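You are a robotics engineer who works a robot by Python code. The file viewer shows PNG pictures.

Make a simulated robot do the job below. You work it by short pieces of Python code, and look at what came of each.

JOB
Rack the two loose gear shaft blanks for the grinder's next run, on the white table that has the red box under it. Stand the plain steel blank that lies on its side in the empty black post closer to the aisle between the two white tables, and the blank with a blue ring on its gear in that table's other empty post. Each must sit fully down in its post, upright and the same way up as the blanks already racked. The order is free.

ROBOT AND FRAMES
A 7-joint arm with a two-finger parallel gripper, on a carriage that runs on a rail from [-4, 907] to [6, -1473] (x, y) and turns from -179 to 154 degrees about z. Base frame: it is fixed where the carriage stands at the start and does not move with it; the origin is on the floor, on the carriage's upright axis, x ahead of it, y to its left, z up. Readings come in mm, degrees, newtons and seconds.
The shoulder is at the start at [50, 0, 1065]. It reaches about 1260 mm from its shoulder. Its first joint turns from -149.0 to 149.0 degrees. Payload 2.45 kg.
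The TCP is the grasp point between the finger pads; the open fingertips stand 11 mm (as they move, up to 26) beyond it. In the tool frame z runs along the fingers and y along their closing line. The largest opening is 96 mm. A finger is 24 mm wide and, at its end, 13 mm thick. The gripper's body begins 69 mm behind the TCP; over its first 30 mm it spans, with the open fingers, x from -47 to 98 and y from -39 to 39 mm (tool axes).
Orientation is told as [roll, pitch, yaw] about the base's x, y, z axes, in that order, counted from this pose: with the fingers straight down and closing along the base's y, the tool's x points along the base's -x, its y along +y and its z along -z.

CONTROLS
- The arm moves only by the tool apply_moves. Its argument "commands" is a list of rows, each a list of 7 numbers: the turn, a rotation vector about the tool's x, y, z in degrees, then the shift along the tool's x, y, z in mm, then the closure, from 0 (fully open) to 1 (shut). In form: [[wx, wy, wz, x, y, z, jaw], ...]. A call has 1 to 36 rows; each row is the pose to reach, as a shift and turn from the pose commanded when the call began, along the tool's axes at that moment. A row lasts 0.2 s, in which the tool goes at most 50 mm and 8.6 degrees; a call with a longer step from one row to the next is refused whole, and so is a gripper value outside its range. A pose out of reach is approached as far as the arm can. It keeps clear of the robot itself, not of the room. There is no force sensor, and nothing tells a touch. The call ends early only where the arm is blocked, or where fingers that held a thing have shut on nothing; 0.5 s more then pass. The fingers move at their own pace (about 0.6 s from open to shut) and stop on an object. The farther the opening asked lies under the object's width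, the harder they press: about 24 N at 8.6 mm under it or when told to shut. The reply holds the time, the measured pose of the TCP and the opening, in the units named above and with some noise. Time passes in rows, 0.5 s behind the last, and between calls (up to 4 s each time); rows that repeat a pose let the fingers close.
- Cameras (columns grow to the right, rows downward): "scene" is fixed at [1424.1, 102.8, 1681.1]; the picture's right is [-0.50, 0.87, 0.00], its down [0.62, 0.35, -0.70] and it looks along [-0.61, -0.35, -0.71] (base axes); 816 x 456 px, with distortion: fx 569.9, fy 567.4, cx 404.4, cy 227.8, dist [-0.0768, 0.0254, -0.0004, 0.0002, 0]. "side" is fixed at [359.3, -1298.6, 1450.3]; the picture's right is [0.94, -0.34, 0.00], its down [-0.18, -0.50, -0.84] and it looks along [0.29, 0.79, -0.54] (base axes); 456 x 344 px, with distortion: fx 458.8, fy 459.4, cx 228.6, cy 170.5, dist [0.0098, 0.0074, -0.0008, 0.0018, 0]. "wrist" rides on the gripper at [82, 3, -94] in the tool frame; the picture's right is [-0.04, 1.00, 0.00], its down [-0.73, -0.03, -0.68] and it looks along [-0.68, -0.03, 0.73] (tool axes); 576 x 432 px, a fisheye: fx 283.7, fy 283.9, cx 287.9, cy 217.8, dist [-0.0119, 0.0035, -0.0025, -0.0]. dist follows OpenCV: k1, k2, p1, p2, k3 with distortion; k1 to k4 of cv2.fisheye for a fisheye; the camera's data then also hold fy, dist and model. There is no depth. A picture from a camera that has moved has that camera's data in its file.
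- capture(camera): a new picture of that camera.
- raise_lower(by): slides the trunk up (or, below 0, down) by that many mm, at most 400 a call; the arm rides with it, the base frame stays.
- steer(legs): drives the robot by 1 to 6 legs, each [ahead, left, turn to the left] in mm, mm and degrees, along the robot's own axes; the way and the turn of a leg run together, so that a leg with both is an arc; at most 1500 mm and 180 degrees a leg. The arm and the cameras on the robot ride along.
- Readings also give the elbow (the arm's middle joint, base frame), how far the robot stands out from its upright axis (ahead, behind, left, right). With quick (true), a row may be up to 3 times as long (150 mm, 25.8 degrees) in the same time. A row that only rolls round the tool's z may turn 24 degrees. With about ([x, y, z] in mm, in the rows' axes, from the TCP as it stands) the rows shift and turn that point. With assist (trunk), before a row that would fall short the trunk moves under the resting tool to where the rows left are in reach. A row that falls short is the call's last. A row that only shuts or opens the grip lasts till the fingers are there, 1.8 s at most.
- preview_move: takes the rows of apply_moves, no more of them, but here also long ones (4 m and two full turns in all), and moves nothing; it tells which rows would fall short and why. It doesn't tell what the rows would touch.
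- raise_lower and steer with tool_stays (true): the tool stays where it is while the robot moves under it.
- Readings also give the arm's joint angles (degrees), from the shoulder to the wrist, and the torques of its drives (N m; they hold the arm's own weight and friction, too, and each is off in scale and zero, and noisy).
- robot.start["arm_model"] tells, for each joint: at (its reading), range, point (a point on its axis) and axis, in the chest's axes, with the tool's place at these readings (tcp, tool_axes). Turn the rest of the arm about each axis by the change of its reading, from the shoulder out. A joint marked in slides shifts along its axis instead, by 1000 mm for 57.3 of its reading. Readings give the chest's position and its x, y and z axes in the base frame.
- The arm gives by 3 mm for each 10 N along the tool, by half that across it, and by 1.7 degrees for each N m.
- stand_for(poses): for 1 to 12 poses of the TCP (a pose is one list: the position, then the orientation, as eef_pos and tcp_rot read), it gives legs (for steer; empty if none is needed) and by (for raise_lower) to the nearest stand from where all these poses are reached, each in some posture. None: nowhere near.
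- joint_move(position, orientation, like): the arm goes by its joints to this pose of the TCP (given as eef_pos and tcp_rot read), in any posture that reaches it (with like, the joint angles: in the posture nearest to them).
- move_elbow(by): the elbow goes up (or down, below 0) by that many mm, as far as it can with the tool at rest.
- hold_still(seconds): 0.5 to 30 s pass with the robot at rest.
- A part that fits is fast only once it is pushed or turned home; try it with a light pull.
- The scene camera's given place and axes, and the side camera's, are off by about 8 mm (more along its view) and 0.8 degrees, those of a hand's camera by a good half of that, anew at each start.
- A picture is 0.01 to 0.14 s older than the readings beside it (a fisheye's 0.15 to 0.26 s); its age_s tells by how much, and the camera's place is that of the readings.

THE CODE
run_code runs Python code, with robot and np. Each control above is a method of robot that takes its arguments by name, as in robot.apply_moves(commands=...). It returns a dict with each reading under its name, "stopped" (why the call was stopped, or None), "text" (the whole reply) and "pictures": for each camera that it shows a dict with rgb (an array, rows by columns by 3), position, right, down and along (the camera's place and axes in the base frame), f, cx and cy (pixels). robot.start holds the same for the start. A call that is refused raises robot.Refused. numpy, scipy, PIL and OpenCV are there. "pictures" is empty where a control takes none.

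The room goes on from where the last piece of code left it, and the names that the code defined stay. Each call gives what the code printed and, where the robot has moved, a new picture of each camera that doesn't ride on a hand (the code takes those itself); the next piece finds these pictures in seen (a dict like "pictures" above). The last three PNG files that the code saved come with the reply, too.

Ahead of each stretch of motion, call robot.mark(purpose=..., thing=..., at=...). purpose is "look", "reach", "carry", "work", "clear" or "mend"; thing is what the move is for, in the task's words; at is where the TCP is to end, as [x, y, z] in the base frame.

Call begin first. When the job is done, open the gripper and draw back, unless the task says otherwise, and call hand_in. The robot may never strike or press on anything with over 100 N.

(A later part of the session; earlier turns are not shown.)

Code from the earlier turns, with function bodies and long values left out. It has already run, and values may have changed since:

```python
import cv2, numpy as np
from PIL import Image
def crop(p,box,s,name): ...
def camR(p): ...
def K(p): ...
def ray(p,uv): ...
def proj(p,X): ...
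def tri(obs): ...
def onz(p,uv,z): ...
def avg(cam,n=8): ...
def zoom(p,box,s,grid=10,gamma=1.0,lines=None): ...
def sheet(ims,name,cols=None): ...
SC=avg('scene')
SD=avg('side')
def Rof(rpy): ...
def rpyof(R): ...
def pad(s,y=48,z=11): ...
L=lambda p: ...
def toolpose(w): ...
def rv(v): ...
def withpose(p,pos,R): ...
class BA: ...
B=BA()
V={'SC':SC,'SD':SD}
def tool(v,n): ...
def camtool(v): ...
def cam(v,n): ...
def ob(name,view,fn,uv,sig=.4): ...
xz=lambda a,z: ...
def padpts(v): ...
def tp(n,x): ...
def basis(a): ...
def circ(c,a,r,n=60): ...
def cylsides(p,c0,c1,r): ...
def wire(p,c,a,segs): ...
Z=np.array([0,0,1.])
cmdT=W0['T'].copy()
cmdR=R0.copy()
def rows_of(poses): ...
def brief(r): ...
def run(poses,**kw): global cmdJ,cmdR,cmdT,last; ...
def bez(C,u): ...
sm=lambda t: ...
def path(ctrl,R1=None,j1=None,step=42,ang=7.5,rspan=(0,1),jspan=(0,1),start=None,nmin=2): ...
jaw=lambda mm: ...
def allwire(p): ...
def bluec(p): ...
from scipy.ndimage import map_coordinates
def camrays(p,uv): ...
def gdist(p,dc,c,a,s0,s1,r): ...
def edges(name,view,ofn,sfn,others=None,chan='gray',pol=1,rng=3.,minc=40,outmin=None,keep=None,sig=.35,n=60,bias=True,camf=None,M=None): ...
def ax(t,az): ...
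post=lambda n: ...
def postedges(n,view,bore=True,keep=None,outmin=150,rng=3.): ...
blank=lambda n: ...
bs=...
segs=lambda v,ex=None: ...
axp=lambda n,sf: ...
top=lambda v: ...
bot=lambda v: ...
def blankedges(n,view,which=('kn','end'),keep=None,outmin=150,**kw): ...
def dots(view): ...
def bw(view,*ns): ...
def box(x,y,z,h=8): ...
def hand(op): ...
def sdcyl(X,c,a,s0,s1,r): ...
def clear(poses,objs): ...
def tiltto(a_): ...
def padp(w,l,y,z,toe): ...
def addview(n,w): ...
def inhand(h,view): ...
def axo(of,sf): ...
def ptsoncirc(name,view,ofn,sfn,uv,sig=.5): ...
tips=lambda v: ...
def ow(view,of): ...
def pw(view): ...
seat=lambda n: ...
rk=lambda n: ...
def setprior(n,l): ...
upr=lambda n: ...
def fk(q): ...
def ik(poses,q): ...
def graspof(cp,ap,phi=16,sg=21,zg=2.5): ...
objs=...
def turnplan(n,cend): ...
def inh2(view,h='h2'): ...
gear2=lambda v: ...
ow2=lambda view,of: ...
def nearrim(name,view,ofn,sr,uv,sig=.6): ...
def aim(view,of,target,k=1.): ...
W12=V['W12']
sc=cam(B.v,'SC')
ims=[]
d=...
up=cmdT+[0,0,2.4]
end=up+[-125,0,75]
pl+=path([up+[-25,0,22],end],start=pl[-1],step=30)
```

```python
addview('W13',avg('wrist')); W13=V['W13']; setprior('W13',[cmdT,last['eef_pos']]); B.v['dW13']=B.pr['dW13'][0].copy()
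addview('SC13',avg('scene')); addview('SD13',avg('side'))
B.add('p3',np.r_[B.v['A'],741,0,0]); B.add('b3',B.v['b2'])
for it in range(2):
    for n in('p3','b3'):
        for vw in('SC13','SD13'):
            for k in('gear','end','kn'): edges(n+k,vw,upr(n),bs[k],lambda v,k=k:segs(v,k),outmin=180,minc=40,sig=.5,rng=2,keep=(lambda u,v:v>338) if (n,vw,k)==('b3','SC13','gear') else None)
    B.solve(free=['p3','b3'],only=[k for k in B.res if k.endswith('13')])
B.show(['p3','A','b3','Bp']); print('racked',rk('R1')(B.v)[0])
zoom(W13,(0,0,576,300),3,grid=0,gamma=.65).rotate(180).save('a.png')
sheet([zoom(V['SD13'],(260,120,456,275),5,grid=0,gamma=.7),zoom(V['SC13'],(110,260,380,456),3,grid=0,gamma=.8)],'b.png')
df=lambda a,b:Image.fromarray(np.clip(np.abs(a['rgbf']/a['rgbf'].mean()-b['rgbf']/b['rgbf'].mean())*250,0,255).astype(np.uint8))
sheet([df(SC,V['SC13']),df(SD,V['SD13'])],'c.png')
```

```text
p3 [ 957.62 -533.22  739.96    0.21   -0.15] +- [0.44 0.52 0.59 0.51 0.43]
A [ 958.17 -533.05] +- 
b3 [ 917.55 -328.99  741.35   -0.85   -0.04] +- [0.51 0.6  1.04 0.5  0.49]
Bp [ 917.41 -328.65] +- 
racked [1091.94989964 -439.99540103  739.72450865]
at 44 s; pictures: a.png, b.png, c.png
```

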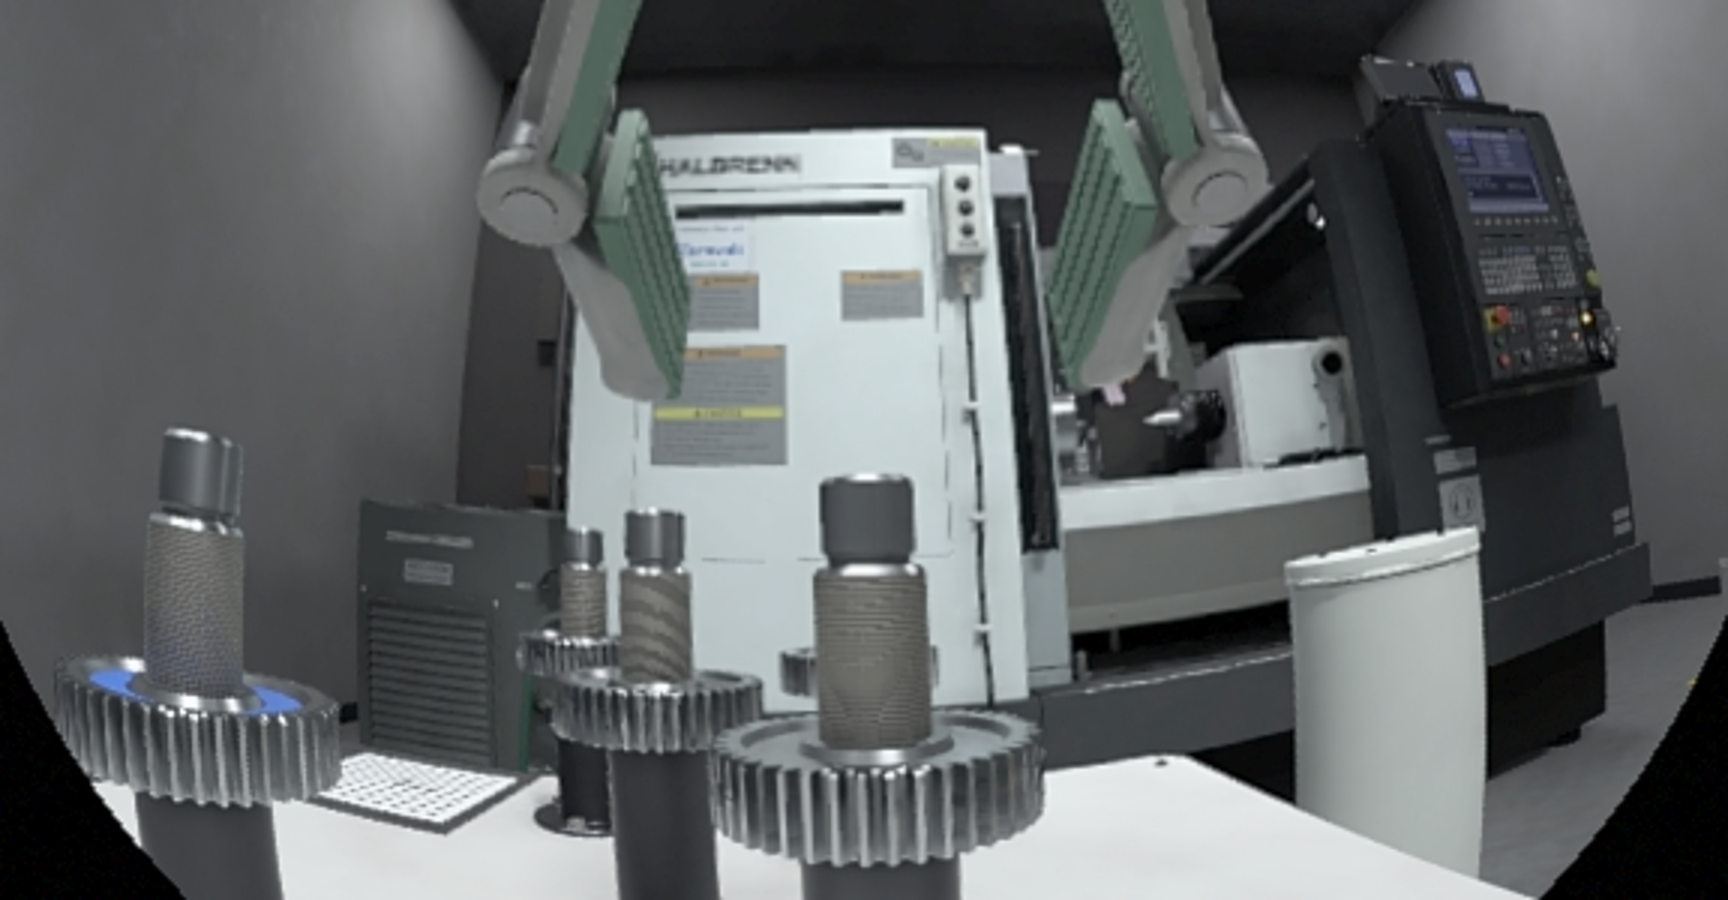

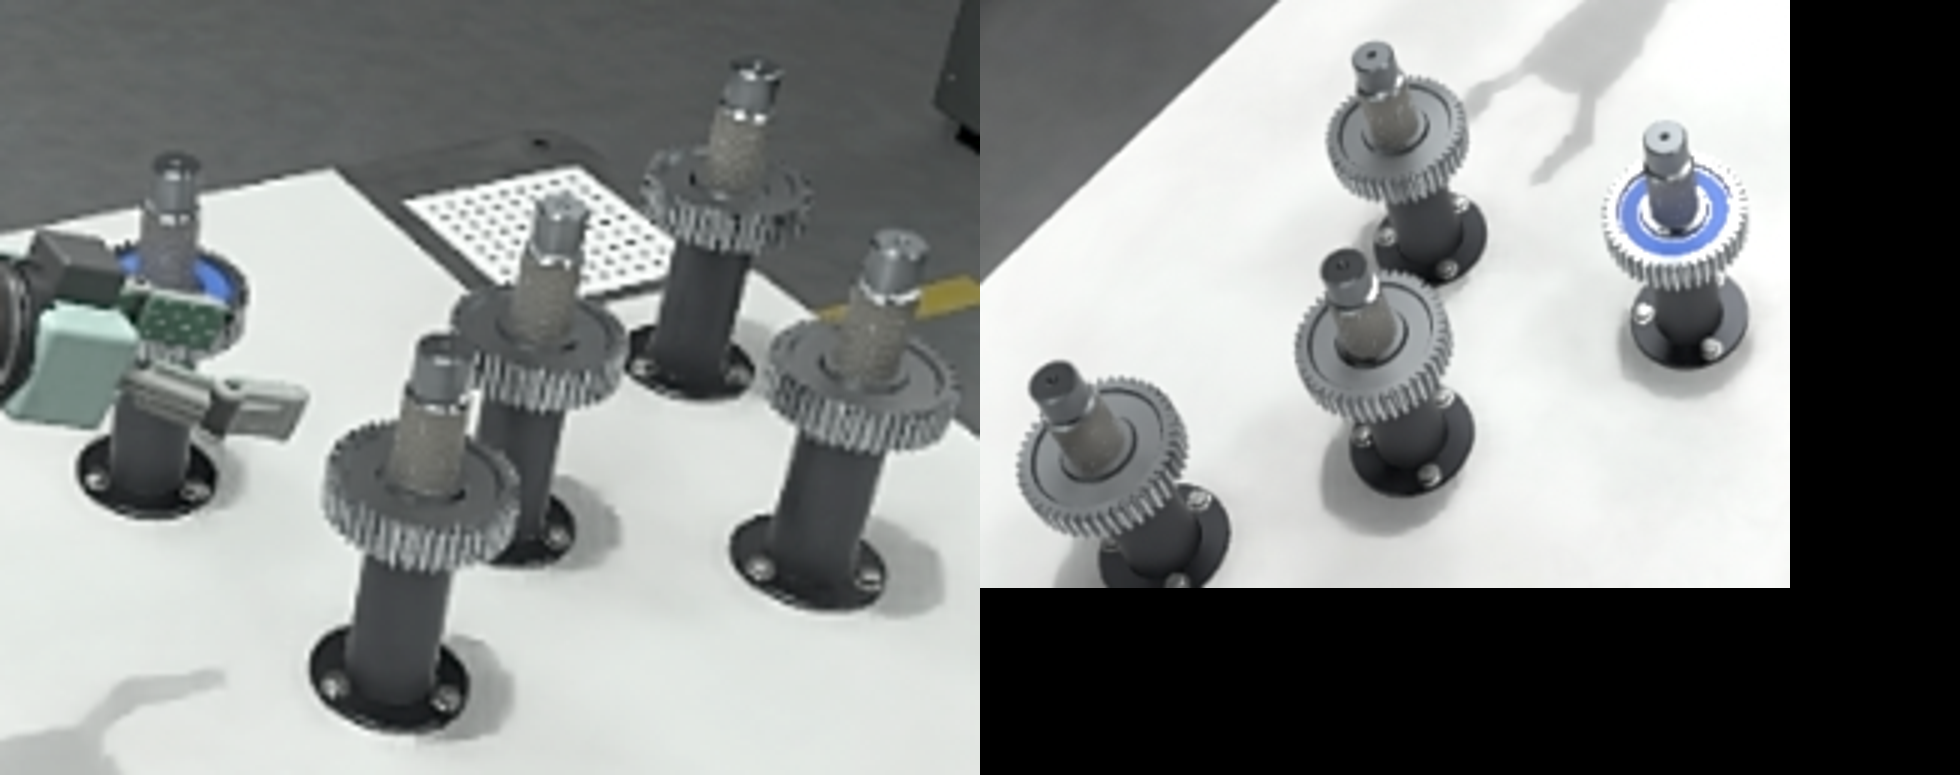

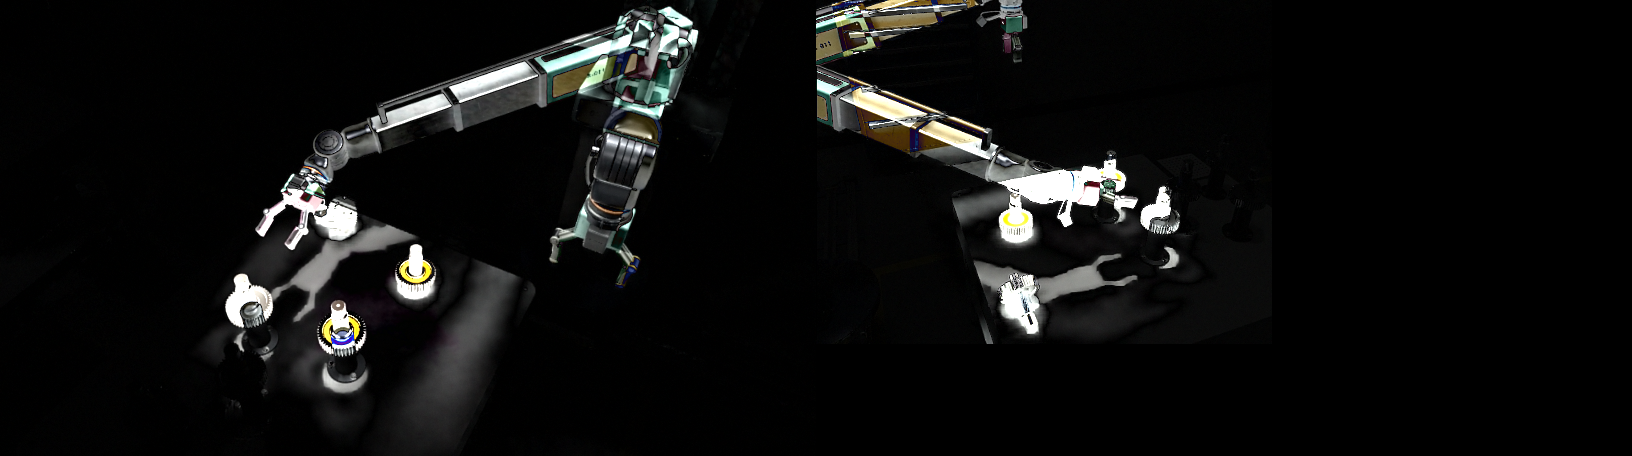

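Request:
hand_in()

```text
Handed in.
```

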